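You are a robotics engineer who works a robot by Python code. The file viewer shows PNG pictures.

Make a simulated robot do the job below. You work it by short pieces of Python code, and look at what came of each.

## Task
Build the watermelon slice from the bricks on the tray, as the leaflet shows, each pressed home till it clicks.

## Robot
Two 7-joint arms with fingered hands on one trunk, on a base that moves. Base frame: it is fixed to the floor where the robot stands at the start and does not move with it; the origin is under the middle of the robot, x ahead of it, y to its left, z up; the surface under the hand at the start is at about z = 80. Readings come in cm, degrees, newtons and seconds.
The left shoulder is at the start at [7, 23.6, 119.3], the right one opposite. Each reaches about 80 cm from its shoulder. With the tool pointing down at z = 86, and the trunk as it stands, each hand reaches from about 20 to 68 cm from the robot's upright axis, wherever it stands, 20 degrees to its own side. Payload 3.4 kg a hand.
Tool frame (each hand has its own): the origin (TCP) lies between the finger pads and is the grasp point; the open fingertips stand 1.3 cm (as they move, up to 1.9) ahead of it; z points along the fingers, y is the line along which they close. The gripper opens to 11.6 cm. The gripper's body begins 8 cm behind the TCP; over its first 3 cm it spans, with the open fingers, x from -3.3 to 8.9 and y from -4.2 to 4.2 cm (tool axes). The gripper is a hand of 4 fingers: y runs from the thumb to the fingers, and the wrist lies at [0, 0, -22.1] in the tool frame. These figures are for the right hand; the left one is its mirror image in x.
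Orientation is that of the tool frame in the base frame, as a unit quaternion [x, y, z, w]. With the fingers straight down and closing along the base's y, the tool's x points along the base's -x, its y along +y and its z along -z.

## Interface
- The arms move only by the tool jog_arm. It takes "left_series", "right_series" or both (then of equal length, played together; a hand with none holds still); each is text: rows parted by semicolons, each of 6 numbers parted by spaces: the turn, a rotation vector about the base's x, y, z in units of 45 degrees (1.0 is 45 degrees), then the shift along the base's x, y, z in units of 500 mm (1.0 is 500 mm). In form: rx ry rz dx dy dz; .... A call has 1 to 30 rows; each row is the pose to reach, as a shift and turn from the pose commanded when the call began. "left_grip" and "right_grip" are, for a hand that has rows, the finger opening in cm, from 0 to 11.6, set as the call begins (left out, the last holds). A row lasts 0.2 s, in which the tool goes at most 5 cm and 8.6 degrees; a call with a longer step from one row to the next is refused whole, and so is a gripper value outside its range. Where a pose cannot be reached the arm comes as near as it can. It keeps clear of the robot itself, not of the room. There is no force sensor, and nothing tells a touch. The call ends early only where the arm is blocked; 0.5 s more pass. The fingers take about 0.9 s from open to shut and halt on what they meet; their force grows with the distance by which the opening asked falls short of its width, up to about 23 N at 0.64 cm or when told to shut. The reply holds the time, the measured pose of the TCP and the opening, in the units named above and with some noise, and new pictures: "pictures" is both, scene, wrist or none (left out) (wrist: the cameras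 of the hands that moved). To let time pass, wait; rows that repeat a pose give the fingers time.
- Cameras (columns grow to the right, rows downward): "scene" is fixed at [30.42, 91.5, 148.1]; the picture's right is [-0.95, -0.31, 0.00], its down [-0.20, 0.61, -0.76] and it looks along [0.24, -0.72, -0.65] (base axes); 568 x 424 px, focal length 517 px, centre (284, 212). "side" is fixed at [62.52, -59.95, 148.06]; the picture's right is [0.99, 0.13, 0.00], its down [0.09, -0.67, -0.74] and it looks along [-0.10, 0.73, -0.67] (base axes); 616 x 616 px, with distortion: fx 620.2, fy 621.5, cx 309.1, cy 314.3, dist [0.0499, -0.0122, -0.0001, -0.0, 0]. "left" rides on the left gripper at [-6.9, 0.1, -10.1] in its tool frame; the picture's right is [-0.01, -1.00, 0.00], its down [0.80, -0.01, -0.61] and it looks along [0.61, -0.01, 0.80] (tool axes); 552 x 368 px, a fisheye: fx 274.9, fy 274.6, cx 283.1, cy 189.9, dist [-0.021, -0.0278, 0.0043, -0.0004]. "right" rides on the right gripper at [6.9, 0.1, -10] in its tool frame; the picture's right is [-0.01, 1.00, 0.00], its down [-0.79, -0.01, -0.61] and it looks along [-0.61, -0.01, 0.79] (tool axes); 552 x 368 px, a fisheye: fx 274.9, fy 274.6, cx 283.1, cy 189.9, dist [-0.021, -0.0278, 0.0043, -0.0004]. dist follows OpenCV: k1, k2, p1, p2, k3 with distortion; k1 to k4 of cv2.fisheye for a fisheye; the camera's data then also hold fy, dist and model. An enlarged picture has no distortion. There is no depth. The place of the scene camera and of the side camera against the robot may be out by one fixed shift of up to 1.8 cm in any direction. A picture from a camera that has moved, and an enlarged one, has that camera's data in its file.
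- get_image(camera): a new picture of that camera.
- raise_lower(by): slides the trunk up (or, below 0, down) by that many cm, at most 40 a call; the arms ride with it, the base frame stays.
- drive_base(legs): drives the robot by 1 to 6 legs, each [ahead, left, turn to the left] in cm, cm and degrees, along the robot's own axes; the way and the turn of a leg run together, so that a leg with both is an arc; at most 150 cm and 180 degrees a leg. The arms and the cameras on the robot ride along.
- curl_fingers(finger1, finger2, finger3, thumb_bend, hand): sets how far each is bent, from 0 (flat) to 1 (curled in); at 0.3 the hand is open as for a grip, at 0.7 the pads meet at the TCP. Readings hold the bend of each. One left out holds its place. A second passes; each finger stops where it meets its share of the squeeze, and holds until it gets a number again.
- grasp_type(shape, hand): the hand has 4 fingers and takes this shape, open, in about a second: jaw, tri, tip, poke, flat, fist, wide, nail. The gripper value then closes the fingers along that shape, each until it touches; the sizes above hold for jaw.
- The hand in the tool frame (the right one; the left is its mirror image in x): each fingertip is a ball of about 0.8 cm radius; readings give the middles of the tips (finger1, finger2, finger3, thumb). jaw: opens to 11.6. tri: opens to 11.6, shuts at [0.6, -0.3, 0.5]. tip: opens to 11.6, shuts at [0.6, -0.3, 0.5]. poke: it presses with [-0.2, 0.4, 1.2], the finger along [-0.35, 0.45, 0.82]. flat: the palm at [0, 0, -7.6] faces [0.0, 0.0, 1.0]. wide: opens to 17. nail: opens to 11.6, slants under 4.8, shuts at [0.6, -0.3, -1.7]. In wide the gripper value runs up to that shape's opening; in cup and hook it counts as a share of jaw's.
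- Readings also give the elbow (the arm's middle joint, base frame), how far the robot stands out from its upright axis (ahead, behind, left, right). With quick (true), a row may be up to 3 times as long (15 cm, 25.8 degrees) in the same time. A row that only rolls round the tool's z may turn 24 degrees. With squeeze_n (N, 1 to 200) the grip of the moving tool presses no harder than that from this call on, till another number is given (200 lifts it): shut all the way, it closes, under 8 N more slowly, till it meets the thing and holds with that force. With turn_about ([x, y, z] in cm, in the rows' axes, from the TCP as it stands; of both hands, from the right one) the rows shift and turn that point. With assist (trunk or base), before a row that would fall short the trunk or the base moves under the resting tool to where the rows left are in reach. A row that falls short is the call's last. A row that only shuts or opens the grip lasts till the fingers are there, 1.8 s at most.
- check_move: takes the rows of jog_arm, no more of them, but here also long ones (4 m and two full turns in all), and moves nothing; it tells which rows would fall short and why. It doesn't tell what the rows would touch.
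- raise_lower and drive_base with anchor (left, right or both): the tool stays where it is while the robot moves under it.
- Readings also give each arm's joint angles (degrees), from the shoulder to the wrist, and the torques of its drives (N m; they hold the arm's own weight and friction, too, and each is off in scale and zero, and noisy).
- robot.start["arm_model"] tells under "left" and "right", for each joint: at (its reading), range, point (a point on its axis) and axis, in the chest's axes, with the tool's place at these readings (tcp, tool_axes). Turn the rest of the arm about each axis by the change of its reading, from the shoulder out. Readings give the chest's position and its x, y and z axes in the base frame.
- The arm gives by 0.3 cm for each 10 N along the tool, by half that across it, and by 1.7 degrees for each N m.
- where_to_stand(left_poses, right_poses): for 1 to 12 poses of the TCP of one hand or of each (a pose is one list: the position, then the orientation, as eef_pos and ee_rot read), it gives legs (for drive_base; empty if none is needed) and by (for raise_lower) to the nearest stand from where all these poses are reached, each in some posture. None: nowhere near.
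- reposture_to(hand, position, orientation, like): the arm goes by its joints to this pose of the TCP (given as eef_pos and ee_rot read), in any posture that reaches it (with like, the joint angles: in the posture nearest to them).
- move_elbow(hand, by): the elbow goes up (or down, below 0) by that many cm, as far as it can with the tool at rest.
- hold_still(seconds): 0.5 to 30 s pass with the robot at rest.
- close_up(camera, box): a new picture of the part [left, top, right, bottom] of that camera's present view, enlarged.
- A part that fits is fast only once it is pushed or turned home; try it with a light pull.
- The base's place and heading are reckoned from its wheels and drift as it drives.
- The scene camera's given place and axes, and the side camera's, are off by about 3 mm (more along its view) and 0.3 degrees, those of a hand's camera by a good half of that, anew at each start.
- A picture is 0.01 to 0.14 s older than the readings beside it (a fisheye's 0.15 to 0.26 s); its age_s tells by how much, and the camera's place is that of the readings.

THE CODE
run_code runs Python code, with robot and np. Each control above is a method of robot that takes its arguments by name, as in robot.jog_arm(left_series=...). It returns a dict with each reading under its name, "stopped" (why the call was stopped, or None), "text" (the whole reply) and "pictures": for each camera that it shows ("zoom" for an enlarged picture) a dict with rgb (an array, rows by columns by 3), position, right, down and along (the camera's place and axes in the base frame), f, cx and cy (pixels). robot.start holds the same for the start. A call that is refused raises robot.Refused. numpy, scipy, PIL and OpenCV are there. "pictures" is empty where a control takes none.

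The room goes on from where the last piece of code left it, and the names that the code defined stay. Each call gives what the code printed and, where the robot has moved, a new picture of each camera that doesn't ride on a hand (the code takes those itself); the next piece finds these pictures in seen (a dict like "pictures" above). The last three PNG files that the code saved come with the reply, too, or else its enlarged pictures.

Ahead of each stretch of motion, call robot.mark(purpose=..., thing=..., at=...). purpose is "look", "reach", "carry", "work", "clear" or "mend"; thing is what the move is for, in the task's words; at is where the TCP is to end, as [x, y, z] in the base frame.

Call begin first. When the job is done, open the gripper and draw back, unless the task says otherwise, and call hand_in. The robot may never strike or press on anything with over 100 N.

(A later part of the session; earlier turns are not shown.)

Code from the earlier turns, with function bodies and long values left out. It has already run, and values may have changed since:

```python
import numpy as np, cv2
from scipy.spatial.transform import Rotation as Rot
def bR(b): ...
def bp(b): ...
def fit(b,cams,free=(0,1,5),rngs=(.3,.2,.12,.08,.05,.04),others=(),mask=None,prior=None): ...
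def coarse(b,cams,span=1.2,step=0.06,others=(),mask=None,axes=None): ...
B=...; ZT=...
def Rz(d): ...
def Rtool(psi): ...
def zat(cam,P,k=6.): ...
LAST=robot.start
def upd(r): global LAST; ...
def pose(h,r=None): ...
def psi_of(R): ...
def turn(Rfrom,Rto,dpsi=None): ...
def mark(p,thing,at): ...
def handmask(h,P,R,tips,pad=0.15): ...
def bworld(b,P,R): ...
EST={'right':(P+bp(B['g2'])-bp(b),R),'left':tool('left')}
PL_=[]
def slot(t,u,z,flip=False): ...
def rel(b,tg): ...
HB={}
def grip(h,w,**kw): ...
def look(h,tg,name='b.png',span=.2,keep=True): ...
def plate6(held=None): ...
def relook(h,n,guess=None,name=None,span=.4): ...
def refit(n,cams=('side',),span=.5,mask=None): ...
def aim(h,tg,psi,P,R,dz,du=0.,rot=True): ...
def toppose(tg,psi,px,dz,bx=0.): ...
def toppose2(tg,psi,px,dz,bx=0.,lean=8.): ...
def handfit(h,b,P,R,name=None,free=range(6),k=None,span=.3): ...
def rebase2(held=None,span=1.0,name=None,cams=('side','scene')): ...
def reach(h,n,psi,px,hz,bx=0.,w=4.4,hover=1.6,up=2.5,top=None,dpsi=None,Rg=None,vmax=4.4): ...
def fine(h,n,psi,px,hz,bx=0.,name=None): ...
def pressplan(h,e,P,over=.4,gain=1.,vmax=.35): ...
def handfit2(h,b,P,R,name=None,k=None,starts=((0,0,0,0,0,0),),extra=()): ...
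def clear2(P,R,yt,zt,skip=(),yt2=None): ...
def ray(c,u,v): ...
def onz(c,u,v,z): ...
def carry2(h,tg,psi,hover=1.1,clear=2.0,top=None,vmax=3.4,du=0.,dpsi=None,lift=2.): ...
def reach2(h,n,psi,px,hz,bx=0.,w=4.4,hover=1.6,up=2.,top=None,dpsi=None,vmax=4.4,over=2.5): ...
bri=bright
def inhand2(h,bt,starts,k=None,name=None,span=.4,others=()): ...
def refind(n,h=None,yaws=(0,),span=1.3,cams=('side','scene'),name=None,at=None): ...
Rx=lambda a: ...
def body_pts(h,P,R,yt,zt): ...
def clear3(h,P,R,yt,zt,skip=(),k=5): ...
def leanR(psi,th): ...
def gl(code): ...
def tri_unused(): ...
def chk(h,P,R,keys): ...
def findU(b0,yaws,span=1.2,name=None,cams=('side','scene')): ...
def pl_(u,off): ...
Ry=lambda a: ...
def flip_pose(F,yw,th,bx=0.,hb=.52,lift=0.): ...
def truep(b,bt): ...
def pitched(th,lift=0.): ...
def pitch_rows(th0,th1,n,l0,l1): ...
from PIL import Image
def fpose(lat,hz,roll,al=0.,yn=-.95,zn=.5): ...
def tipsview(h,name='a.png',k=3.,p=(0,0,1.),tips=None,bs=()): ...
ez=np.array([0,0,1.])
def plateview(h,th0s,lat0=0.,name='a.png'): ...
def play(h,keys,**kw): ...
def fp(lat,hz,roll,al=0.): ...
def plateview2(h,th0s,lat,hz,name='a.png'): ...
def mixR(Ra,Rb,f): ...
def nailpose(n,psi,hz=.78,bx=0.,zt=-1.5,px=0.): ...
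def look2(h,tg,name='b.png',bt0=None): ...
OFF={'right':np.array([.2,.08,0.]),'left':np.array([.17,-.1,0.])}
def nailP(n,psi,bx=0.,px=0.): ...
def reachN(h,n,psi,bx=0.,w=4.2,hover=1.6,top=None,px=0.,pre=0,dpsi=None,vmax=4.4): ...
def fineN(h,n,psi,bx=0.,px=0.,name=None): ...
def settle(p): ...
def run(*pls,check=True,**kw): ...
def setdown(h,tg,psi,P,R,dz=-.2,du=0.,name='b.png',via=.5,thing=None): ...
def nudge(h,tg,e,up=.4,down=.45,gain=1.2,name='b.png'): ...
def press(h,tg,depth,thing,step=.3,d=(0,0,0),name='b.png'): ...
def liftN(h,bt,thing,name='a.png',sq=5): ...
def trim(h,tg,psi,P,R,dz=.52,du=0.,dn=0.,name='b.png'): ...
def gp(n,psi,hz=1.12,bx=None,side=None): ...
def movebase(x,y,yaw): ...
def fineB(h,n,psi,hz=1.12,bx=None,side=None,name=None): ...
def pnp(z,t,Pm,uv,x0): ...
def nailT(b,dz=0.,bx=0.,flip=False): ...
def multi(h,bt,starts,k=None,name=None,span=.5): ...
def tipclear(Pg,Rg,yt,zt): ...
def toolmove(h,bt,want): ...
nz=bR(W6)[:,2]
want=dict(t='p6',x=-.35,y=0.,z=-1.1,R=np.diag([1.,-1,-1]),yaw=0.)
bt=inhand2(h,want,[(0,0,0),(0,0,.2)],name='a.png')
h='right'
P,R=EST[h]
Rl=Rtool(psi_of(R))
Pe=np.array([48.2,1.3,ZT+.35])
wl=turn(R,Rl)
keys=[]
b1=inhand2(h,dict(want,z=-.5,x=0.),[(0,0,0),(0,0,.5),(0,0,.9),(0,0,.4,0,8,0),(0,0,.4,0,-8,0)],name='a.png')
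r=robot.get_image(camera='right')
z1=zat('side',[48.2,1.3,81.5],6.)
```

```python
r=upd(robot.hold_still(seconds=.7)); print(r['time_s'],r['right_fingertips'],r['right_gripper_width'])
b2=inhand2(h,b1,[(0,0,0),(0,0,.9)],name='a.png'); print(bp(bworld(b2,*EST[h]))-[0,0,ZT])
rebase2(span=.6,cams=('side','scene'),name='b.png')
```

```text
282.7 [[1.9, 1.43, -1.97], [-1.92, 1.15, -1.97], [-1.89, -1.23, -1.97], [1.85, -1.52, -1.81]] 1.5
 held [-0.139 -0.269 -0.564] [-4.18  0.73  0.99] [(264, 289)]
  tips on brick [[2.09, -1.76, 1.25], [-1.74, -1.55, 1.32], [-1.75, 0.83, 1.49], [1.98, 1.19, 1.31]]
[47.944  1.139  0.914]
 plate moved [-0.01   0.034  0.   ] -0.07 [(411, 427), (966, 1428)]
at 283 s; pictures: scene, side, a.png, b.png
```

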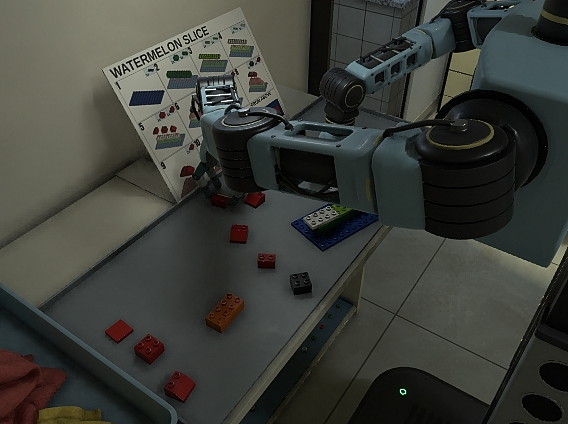

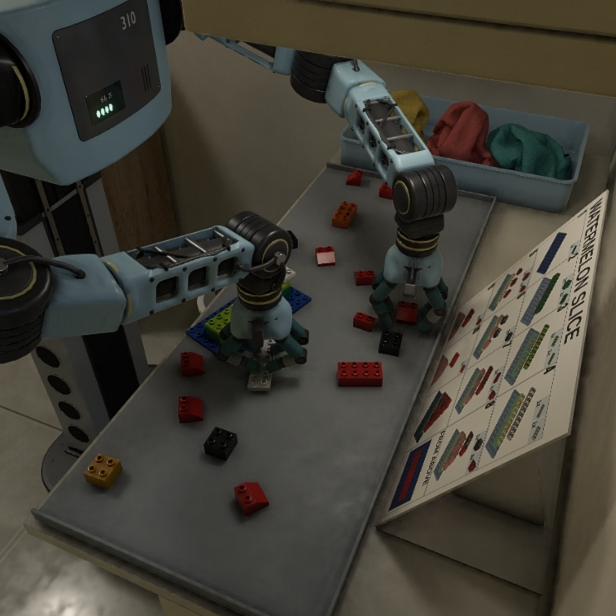

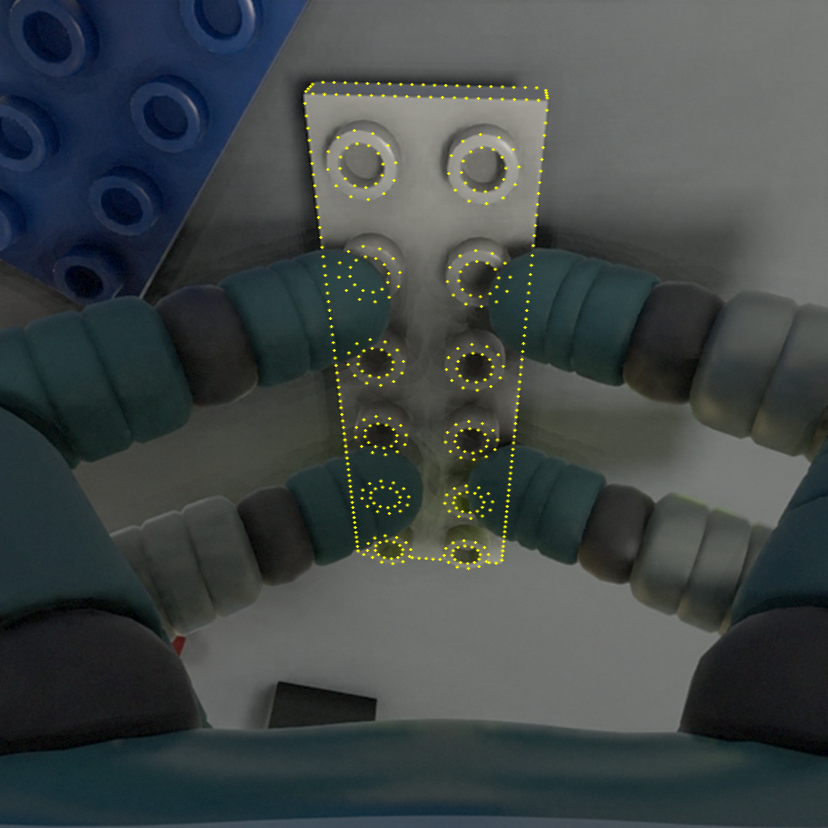

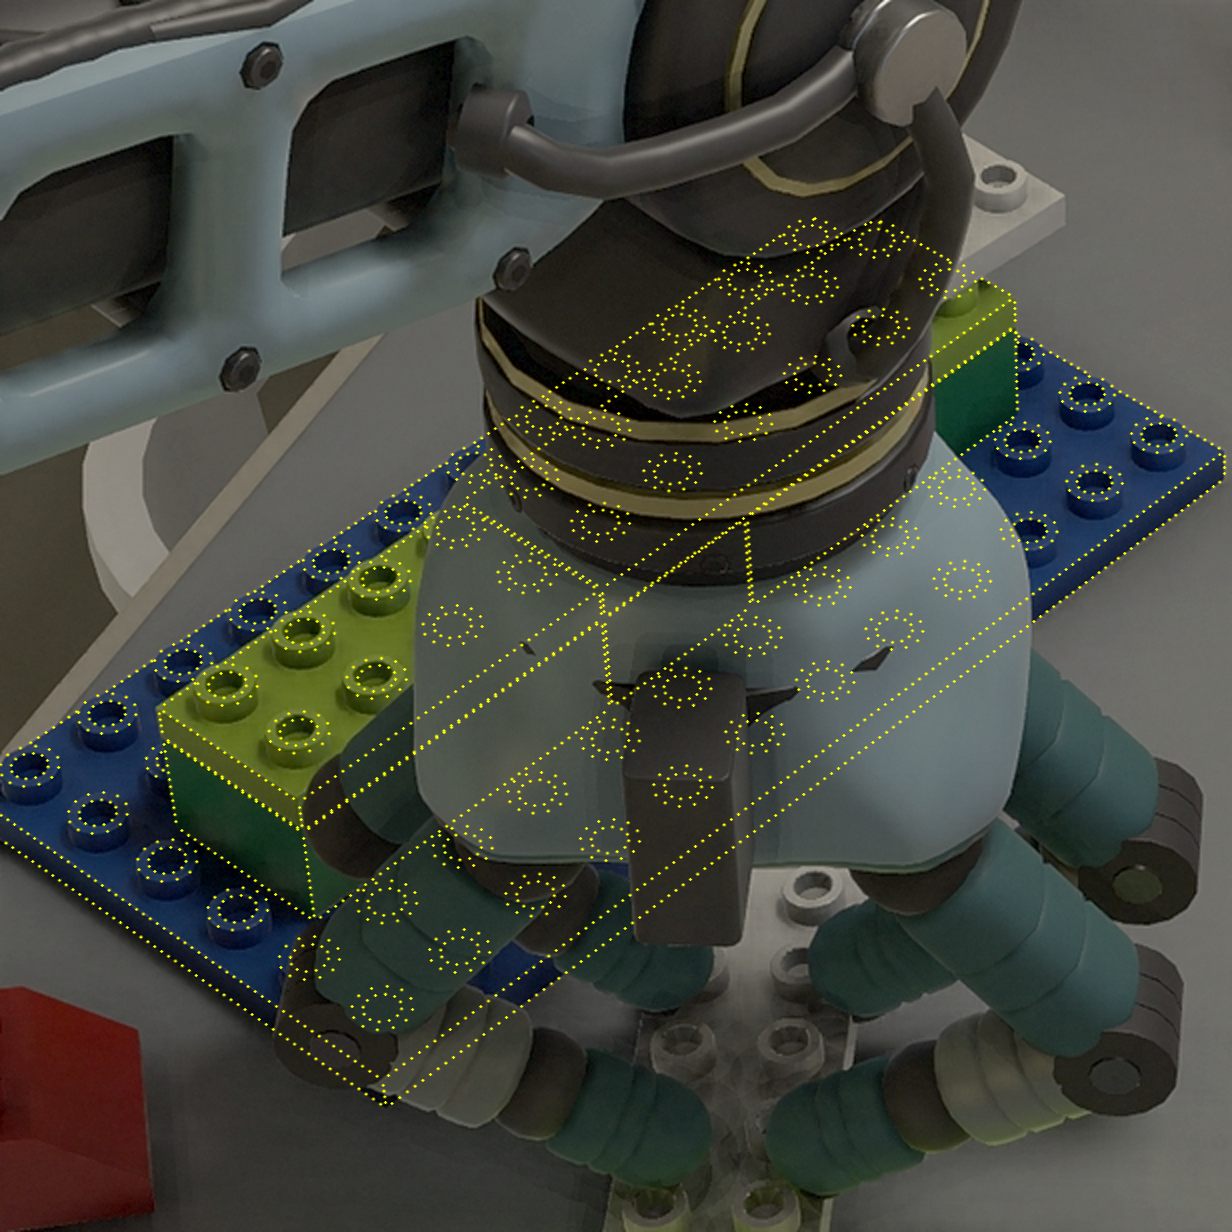

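```python
HB[h]=b2; tg=slot('p6',-3.2,3.2); psi=B['base']['yaw']-180
p=carry2(h,tg,psi,hover=.8,clear=.9,vmax=2.6); mark('carry','white 2x6 plate',p['end'][0])
run(settle(p)); print(LAST['right_fingertips'])
P,R,e=look(h,tg); OFF[h]=pose(h)[0]-P
```

```text
right 9 rows t=284.7 read-est [ 0.21  0.22 -0.08] [ 0.02  0.42 -0.03] w 1.49
[[1.9, 1.43, -1.97], [-1.92, 1.15, -1.97], [-1.89, -1.23, -1.97], [1.92, -1.48, -1.73]]
 held [-0.132 -0.271 -0.569] [-4.15  0.72  1.03] [(268, 286)]
 seen-est [ 0.134  0.098 -0.043] [0.17 0.3  0.25] (576, 620, 0.35)
 off slot [ 0.162 -0.059  0.763] [0.37 0.03 0.2 ]
at 285 s; pictures: scene, side, b.png
```

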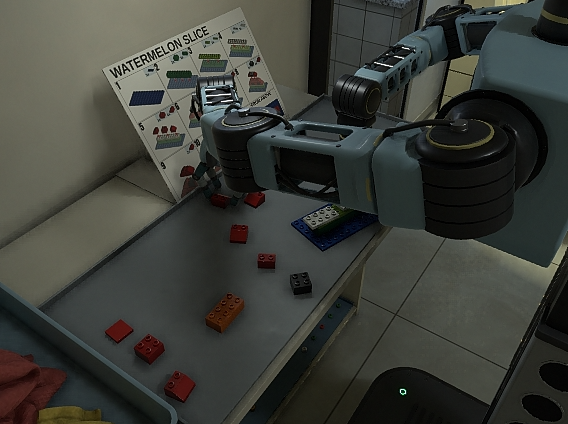

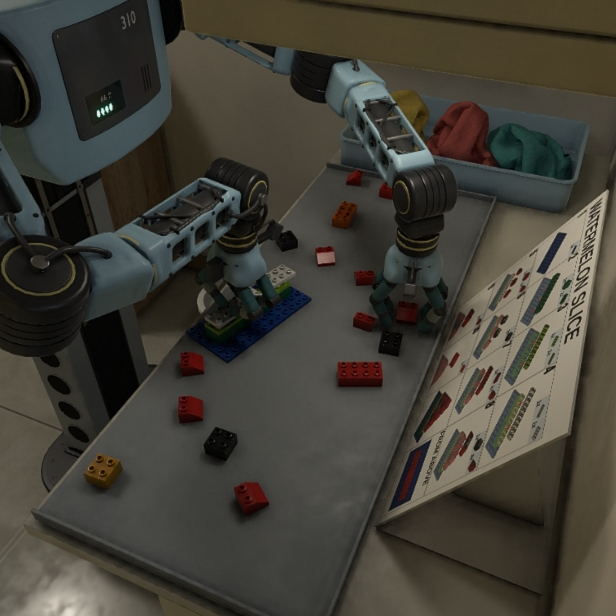

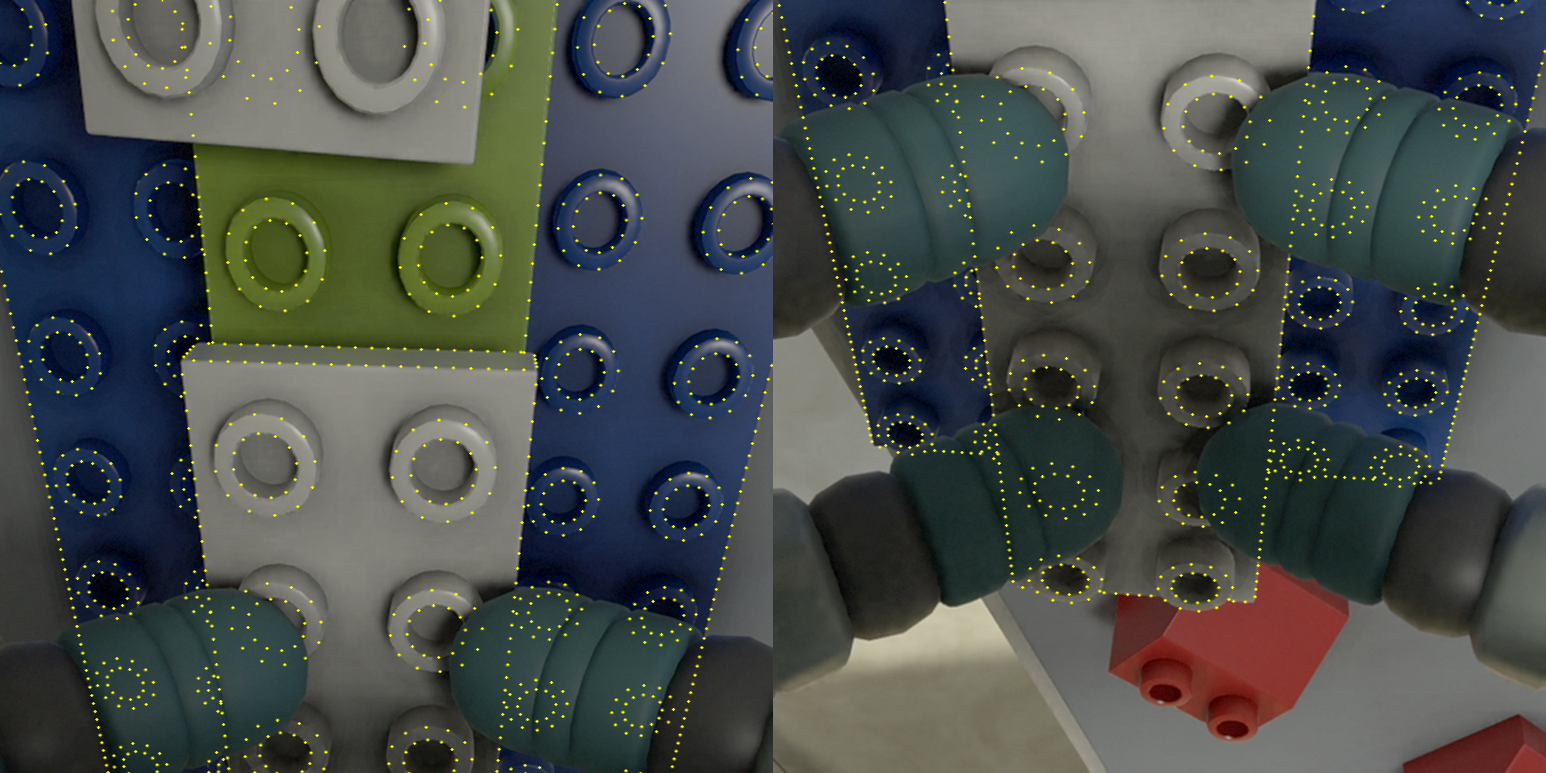

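```python
P,R,e=trim(h,tg,psi,P,R,dz=.52)
```

```text
held [-0.132 -0.27  -0.569] [-4.24  0.74  1.05] [(270, 286)]
 seen-est [-0.028  0.083  0.02 ] [0.16 0.22 0.15] (548, 592, 0.36)
 off slot [0.054 0.069 0.539] [-0.16 -0.05 -0.11]
at 285 s; pictures: scene, side, b.png
```

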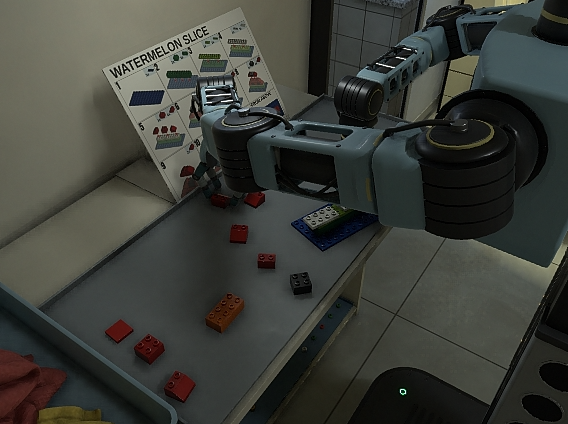

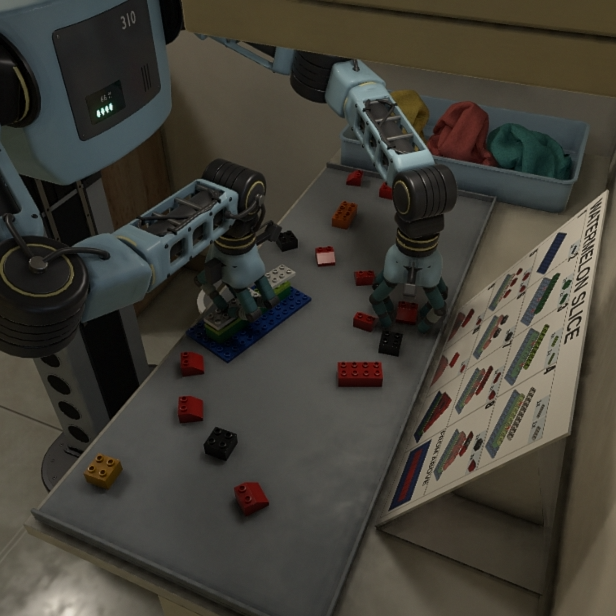

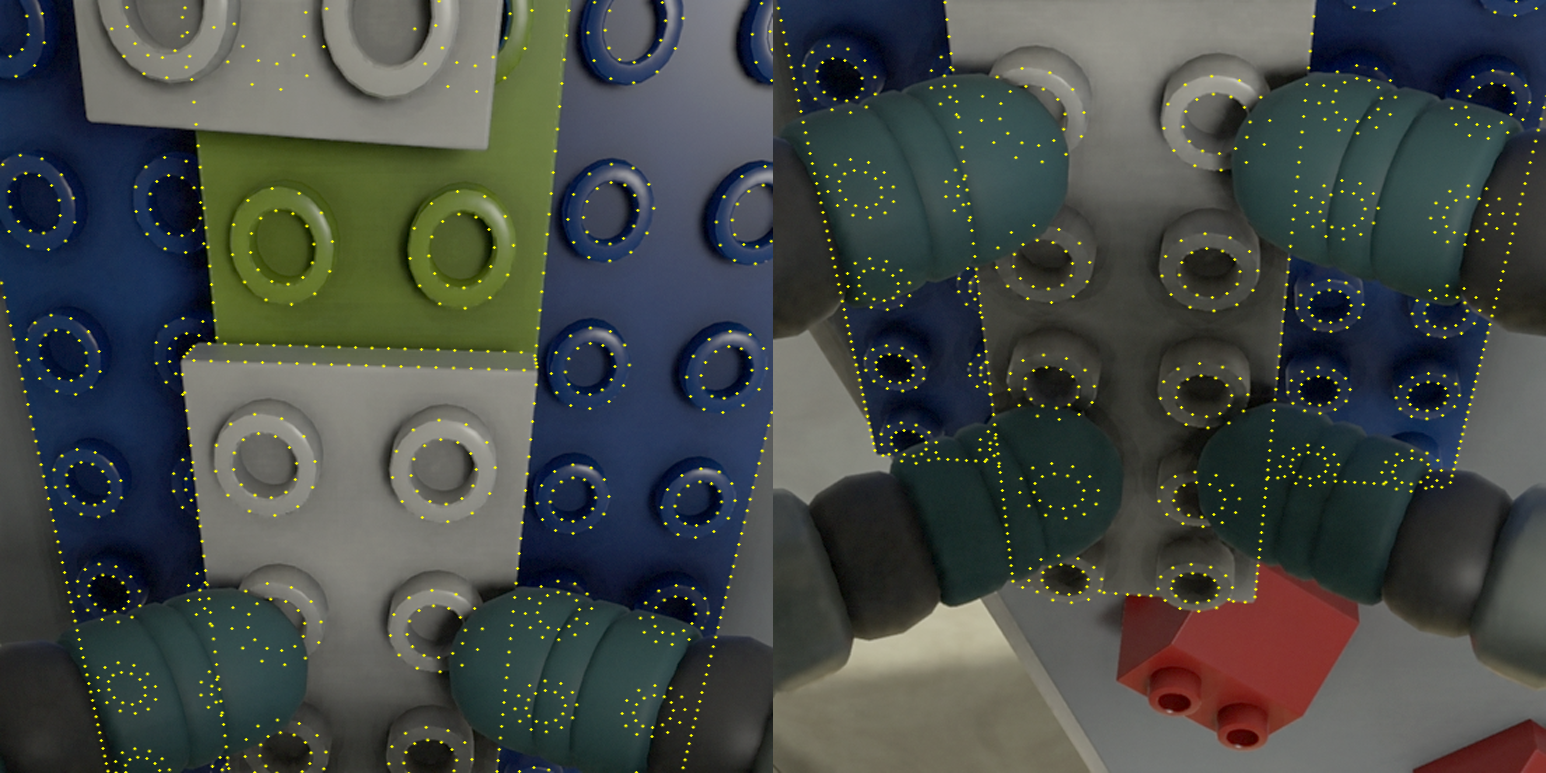

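```python
P,R,e=setdown(h,tg,psi,P,R,dz=.05,via=.48,thing='white 2x6 plate'); print(LAST['right_fingertips'])
```

```text
seen-est [ 0.065 -0.009 -0.015] [ 0.19 -0.08  0.17] (532, 574, 0.36)
 off slot [0.006 0.068 0.419] [-0.68 -0.24  0.05] [(265, 287)] load 0.35 read-seen [ 0.18 -0.08 -0.08]
[[1.9, 1.43, -1.97], [-1.88, 1.16, -2.0], [-1.89, -1.23, -1.97], [1.85, -1.54, -1.9]]
at 286 s; pictures: scene, side, b.png
```

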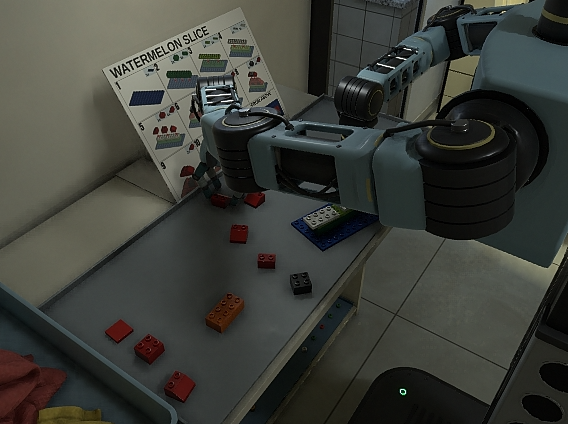

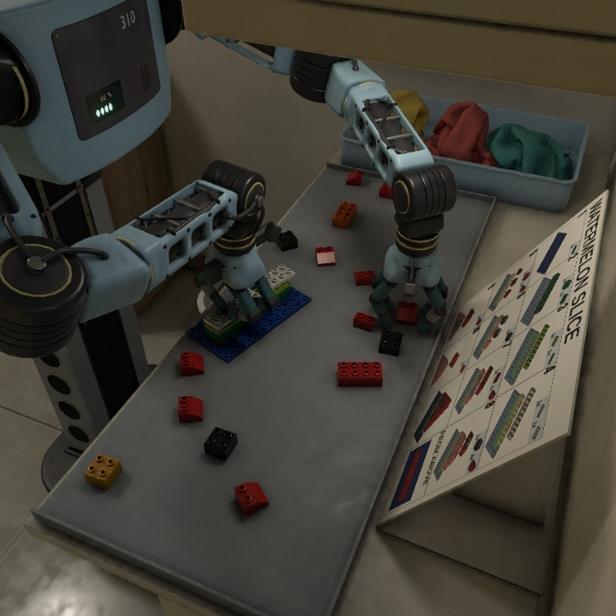

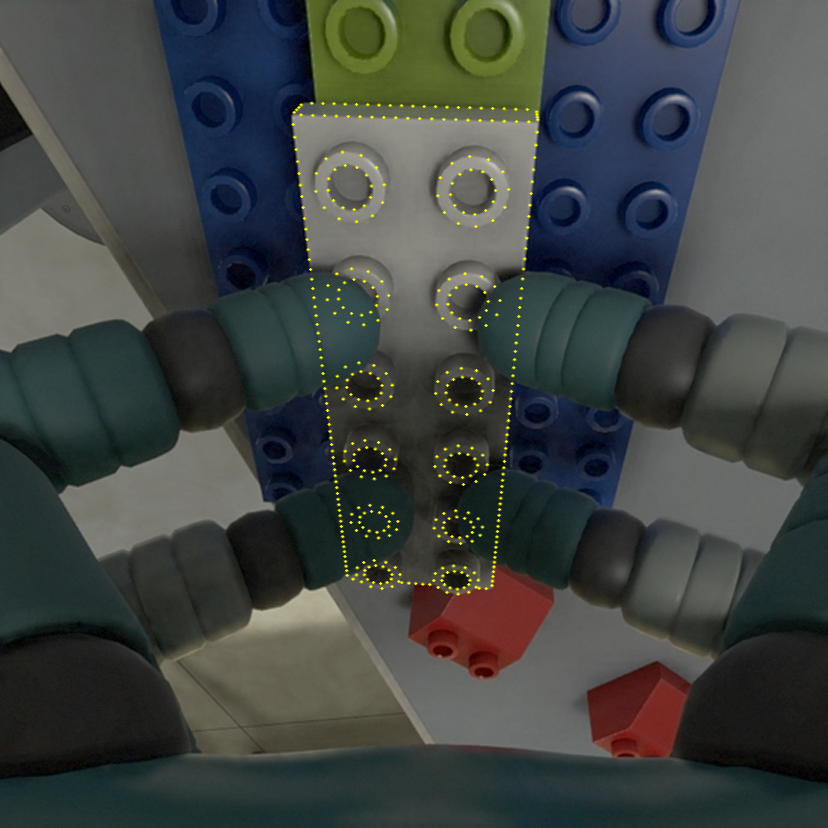

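```python
Pc,Rc=EST[h]; Rb=bR(B['base']); mark('work','seat the white 2x6 plate',Pc+Rb@[0,-.16,0])
play(h,[(Pc+Rb@[0,-.1,.38],Rc),(Pc+Rb@[0,-.17,.3],Rc),(Pc+Rb@[0,-.17,0],Rc),(Pc+Rb@[0,-.17,0],Rc)])
P,R,e=look2(h,tg)
```

```text
seen-est [ 0.074 -0.056 -0.081] [ 0.19 -0.07  0.16] (526, 572, 0.35)
 off slot [0.014 0.003 0.369] [-0.21  0.12 -0.14] [(269, 287)] load 0.26 read-seen [ 0.17 -0.03 -0.01]
at 288 s; pictures: scene, side, b.png
```

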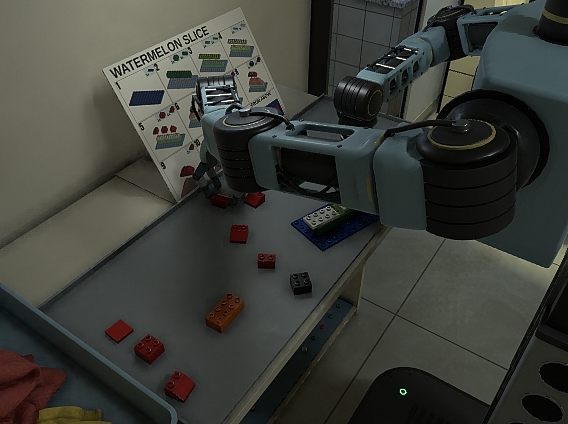

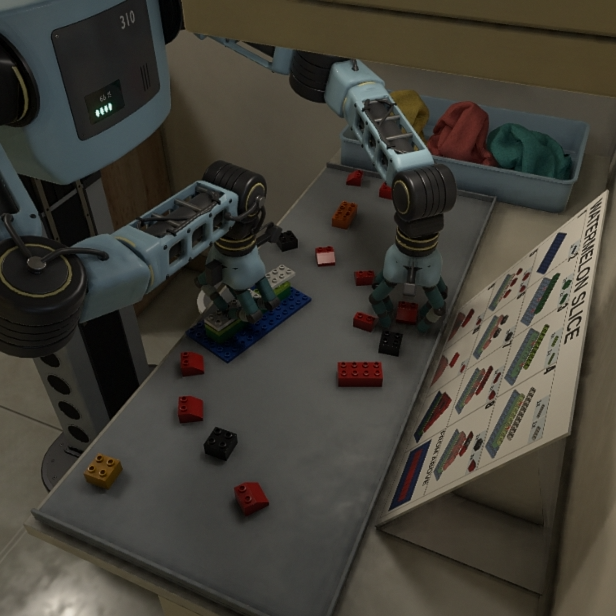

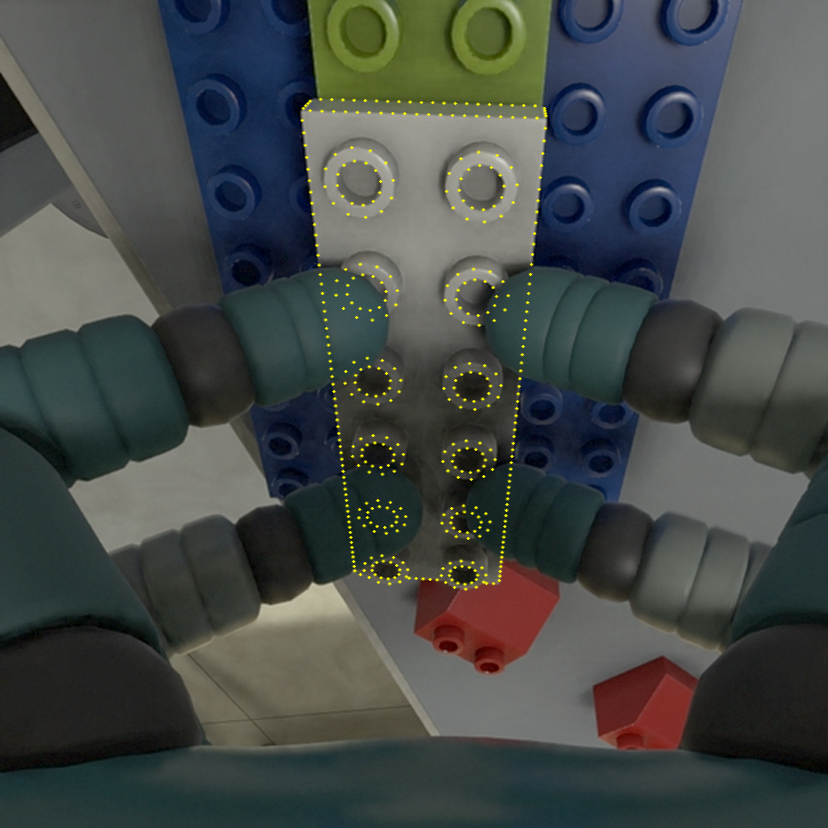

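```python
P,R,e=press(h,tg,1.25,'white 2x6 plate')
```

```text
tq [0.56, 2.17, -2.96, -2.89, -1.07, 0.56, 0.14] [[1.93, 1.4, -1.95], [-1.84, 1.14, -2.12], [-1.87, -1.19, -2.19], [1.93, -1.72, -2.03]]
 seen-est [ 0.089  0.015 -0.1  ] [ 0.24 -0.19  0.2 ] (511, 561, 0.38)
 off slot [ 0.016 -0.008  0.142] [0.31 0.68 0.01] [(273, 295)] load 1.17 read-seen [ 0.16 -0.11  0.01]
at 289 s; pictures: scene, side, b.png
```

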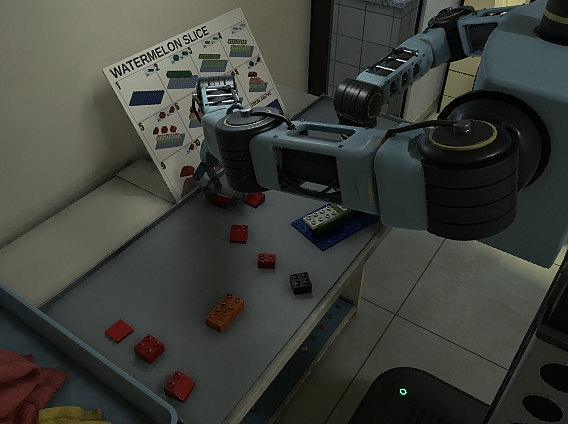

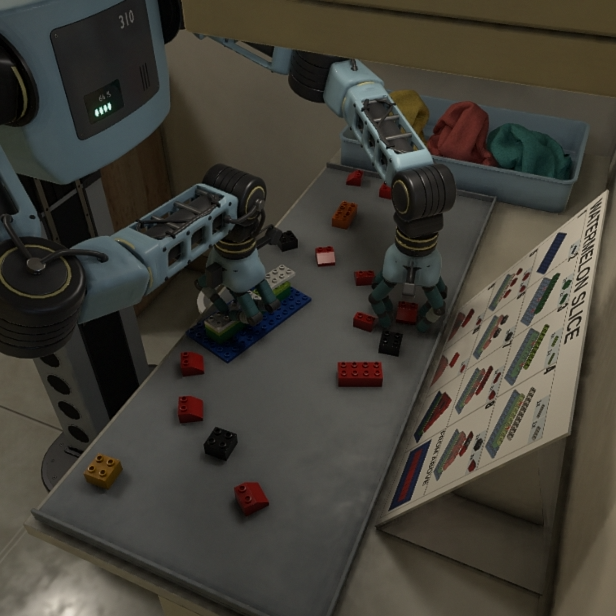

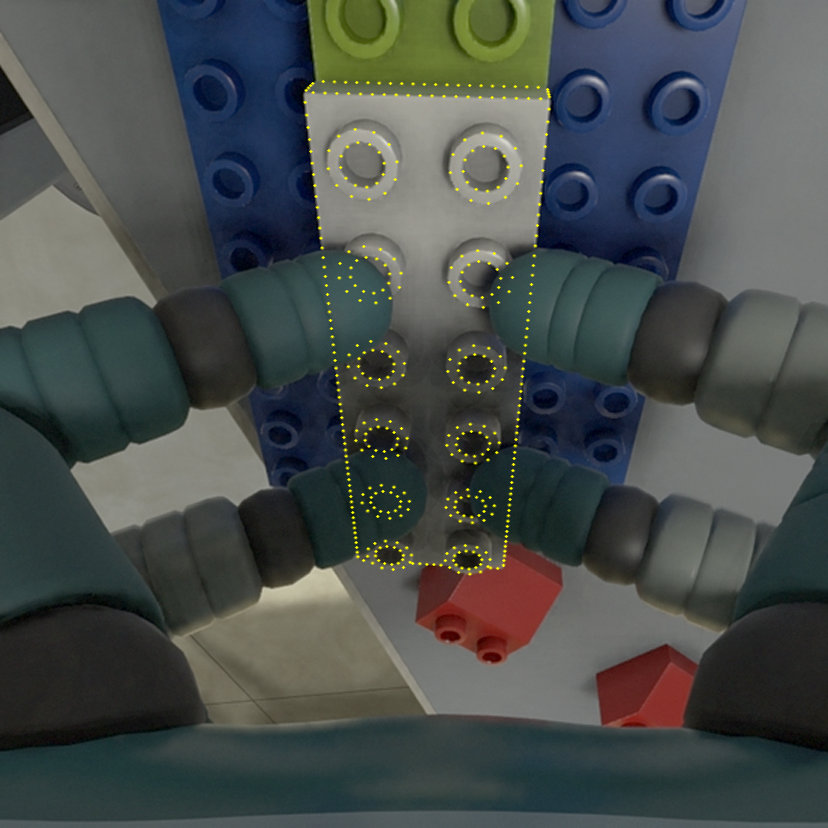

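```python
P,R,e=press(h,tg,.4,'white 2x6 plate',step=.2)
```

```text
tq [-1.33, 3.39, -4.9, -5.52, -1.45, 0.35, 0.11] [[1.93, 1.4, -1.95], [-1.95, 1.26, -2.17], [-1.87, -1.19, -2.19], [1.93, -1.72, -2.03]]
 seen-est [ 0.09   0.008 -0.211] [ 0.47 -0.33  0.27] (522, 563, 0.38)
 off slot [ 0.023 -0.009  0.035] [0.12 0.09 0.01] [(281, 301)] load 1.43 read-seen [ 0.16 -0.1   0.12]
at 289 s; pictures: scene, side, b.png
```

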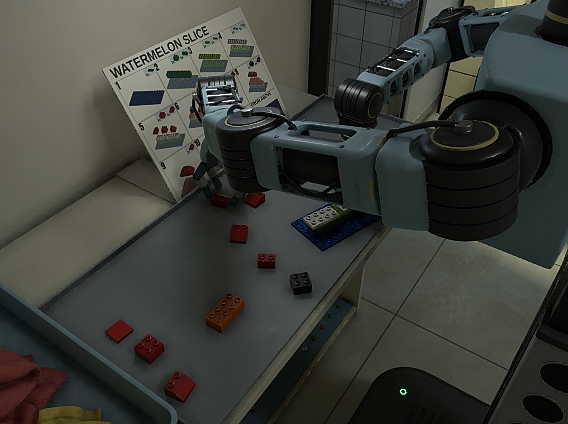

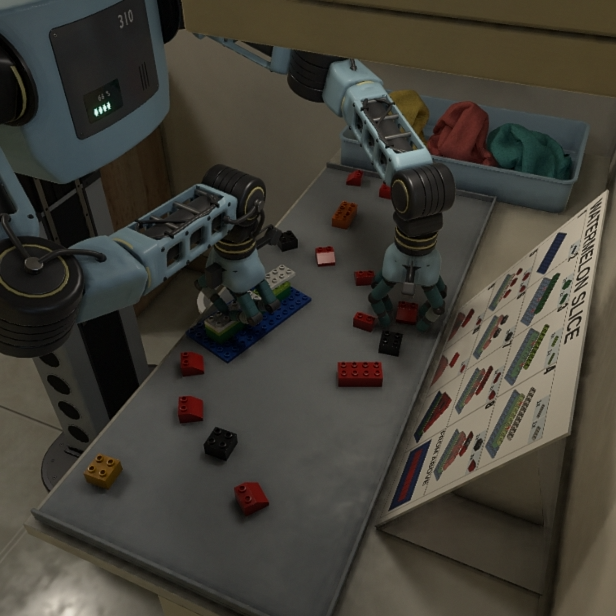

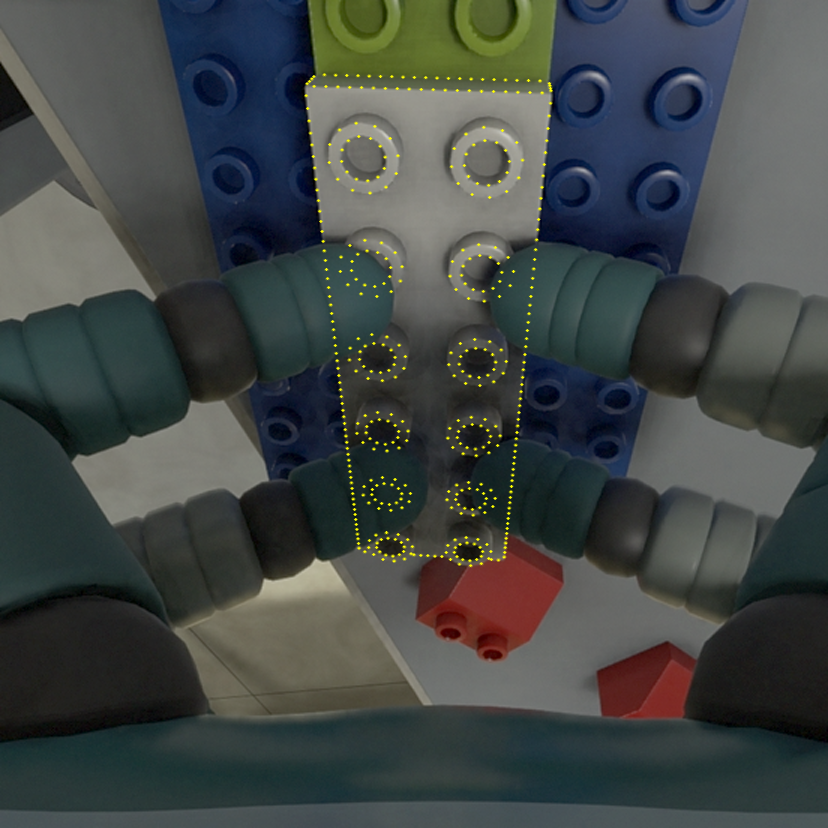

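```python
z1=zat('side',bp(tg)+Rb@[-3.5,-1.6,0],6.); Image.fromarray(bri(z1,2.0,1200)).save('a.png') if isinstance(bri(z1,2.0,1200),np.ndarray) else bri(z1,2.0,1200).save('a.png')
for i in range(2): P,R,e=look2(h,tg,name=None)
```

```text
seen-est [ 0.09   0.008 -0.211] [ 0.47 -0.33  0.26] (520, 563, 0.36)
 off slot [ 0.023 -0.01   0.035] [0.14 0.09 0.02] [(282, 301)] load 1.43 read-seen [ 0.16 -0.1   0.12]
 seen-est [ 0.09   0.007 -0.212] [ 0.47 -0.33  0.27] (521, 563, 0.37)
 off slot [ 0.022 -0.01   0.034] [0.13 0.09 0.02] [(281, 301)] load 1.43 read-seen [ 0.16 -0.1   0.12]
at 289 s; pictures: a.png
```

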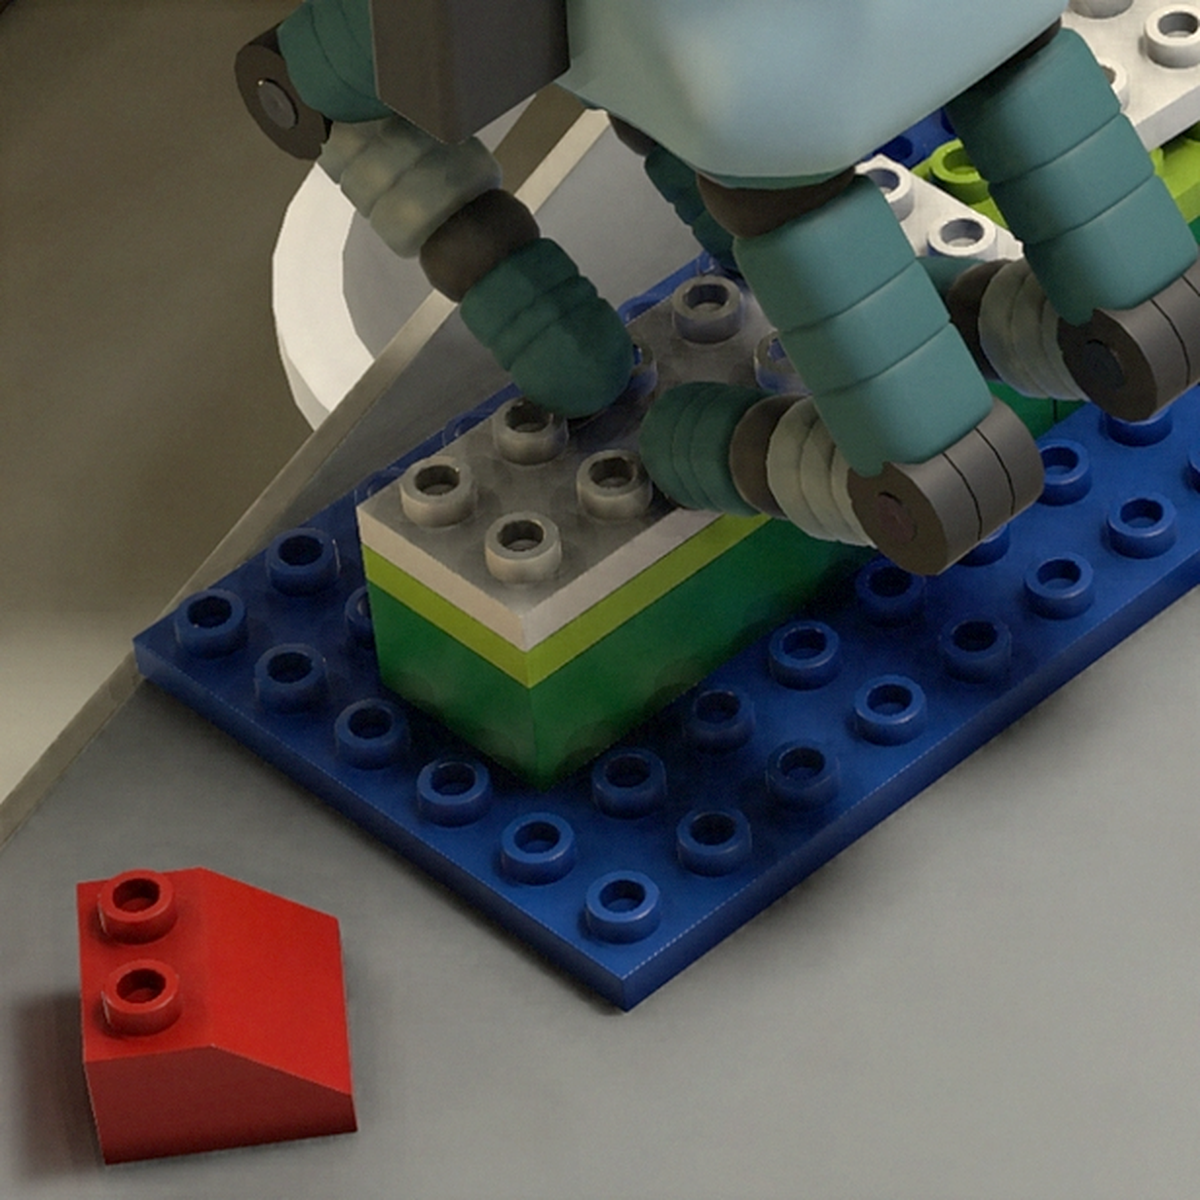

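```python
PL_.append(dict(tg)); B0=dict(B['base'])
Pc,Rc=EST[h]; P1=Pc+ez*1.5; c0=bp(B0); c1=np.array([46.6,14.5,c0[2]]); da=74.4-B0['yaw']
keys=[(Pc+ez*.7,Rc),(Pc+ez*1.3,Rc),(P1,Rc)]
for s in(.06,.2,.4,.6,.8,.94,1,1):
    keys.append((c0+(c1-c0)*s+Rz(da*s)@(P1-c0),Rz(da*s)@Rc))
print([k[0].round(2) for k in keys][-1],da)
mark('mend','slide the build back to its place',keys[-1][0])
r=play(h,keys); print(r['right_fingertips'],r['right_joint torques'])
movebase(46.6,14.5,74.4)
rebase2(span=.8,name='b.png')
print(B['base'])
```

```text
[46.15 11.44 83.47] 17.97048012162916
[[1.85, 1.37, -1.94], [-1.88, 1.12, -2.05], [-1.92, -1.42, -1.99], [1.85, -1.49, -1.75]] [7.04, -2.41, 2.15, 1.81, -0.56, 1.45, -0.12]
 plate moved [-0.58   0.546  0.   ] 0.14 [(222, 788), (344, 1226)]
{'t': 'base', 'x': np.float64(45.917947193583956), 'y': np.float64(14.088762060555677), 'yaw': np.float64(74.54439698471423), 'z': np.float64(80.95826827239769)}
at 292 s; pictures: scene, side, b.png
```

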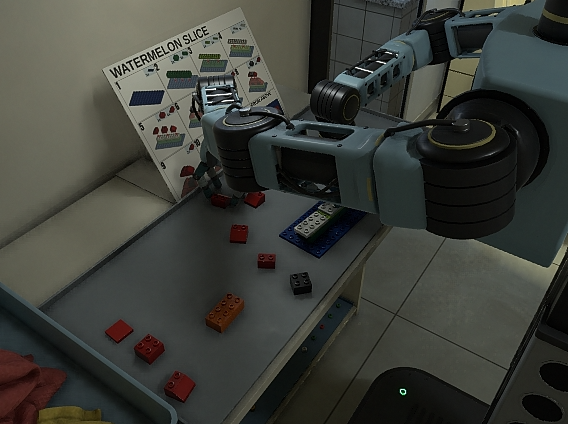

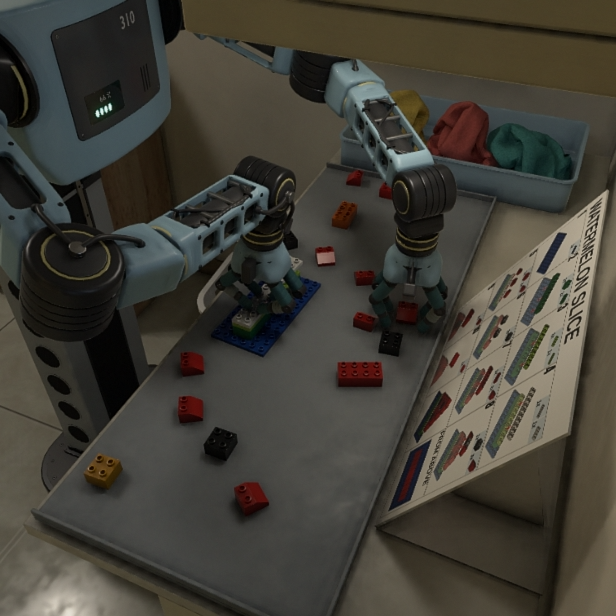

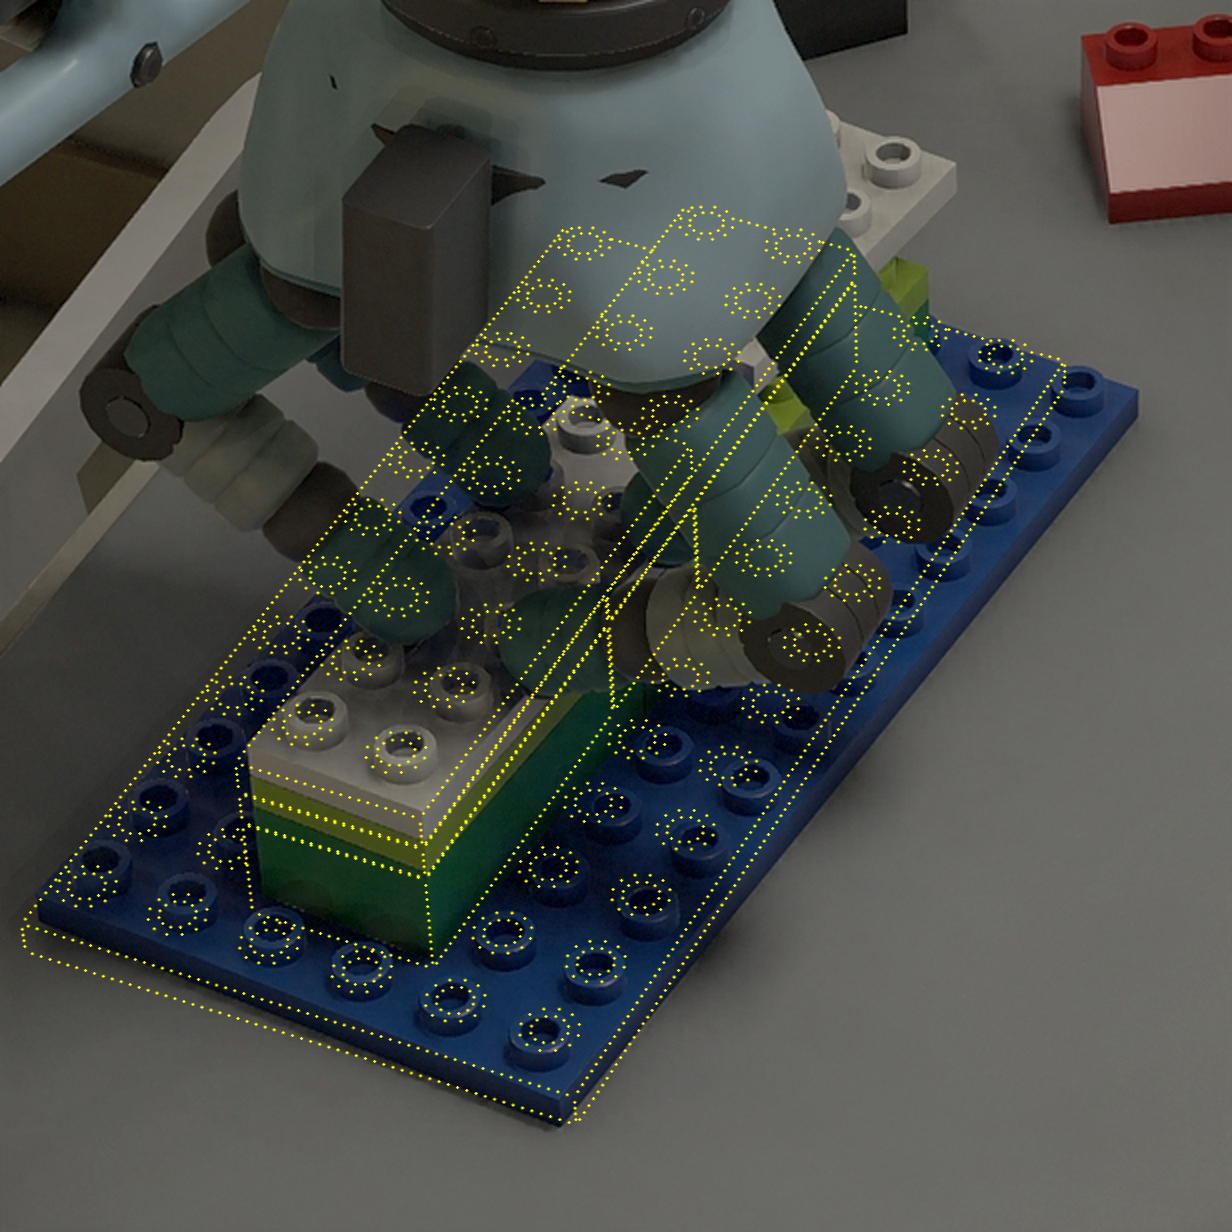

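```python
def rebase3(yaws=(-6,-4,-2,0,2),span=.9,cams=('side','scene'),name='b.png',held=None):
    ms=[handmask(a,*EST[a],LAST[a+'_fingertips'],.5) for a in('left','right')]; m=lambda Pw,o: ms[0](Pw,o)|ms[1](Pw,o)
    old=dict(B['base']); zs_=[zat(c,bp(old)+[0,0,.6],{'side':5,'scene':4.5}[c]) for c in cams]; res=[]
    for a in yaws:
        movebase(old['x'],old['y'],old['yaw']+a); oth=[dict(b) for b in PL_]+([held] if held else [])
        c=coarse(dict(B['base']),zs_[:1],span=span,step=.08,mask=m,others=oth)
        res.append(fit(c,zs_,free=(0,1,5),mask=m,others=oth,rngs=(.3,.2,.15,.1,.06,.04)))
    f=max(res,key=lambda g:g['q'][0][0]/max(g['q'][0][1],1)); movebase(f['x'],f['y'],f['yaw']); rebase2(span=.2,name=name,cams=cams,held=held); print(B['base'])
movebase(46.4,14.3,73.); rebase3()
print(pose(h)[0],EST[h][0],psi_of(pose(h)[1]),psi_of(EST[h][1]))
```

```text
plate moved [-0.003 -0.001  0.   ] -0.01 [(759, 784), (1084, 1213)]
{'t': 'base', 'x': np.float64(46.61132236491403), 'y': np.float64(14.128234842048109), 'yaw': np.float64(69.5885110727823), 'z': np.float64(80.95826827239769)}
[46.15 11.28 83.49] [46.154 11.436 83.47 ] -105.33602822139711 -104.67632526356176
at 292 s; pictures: b.png
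```

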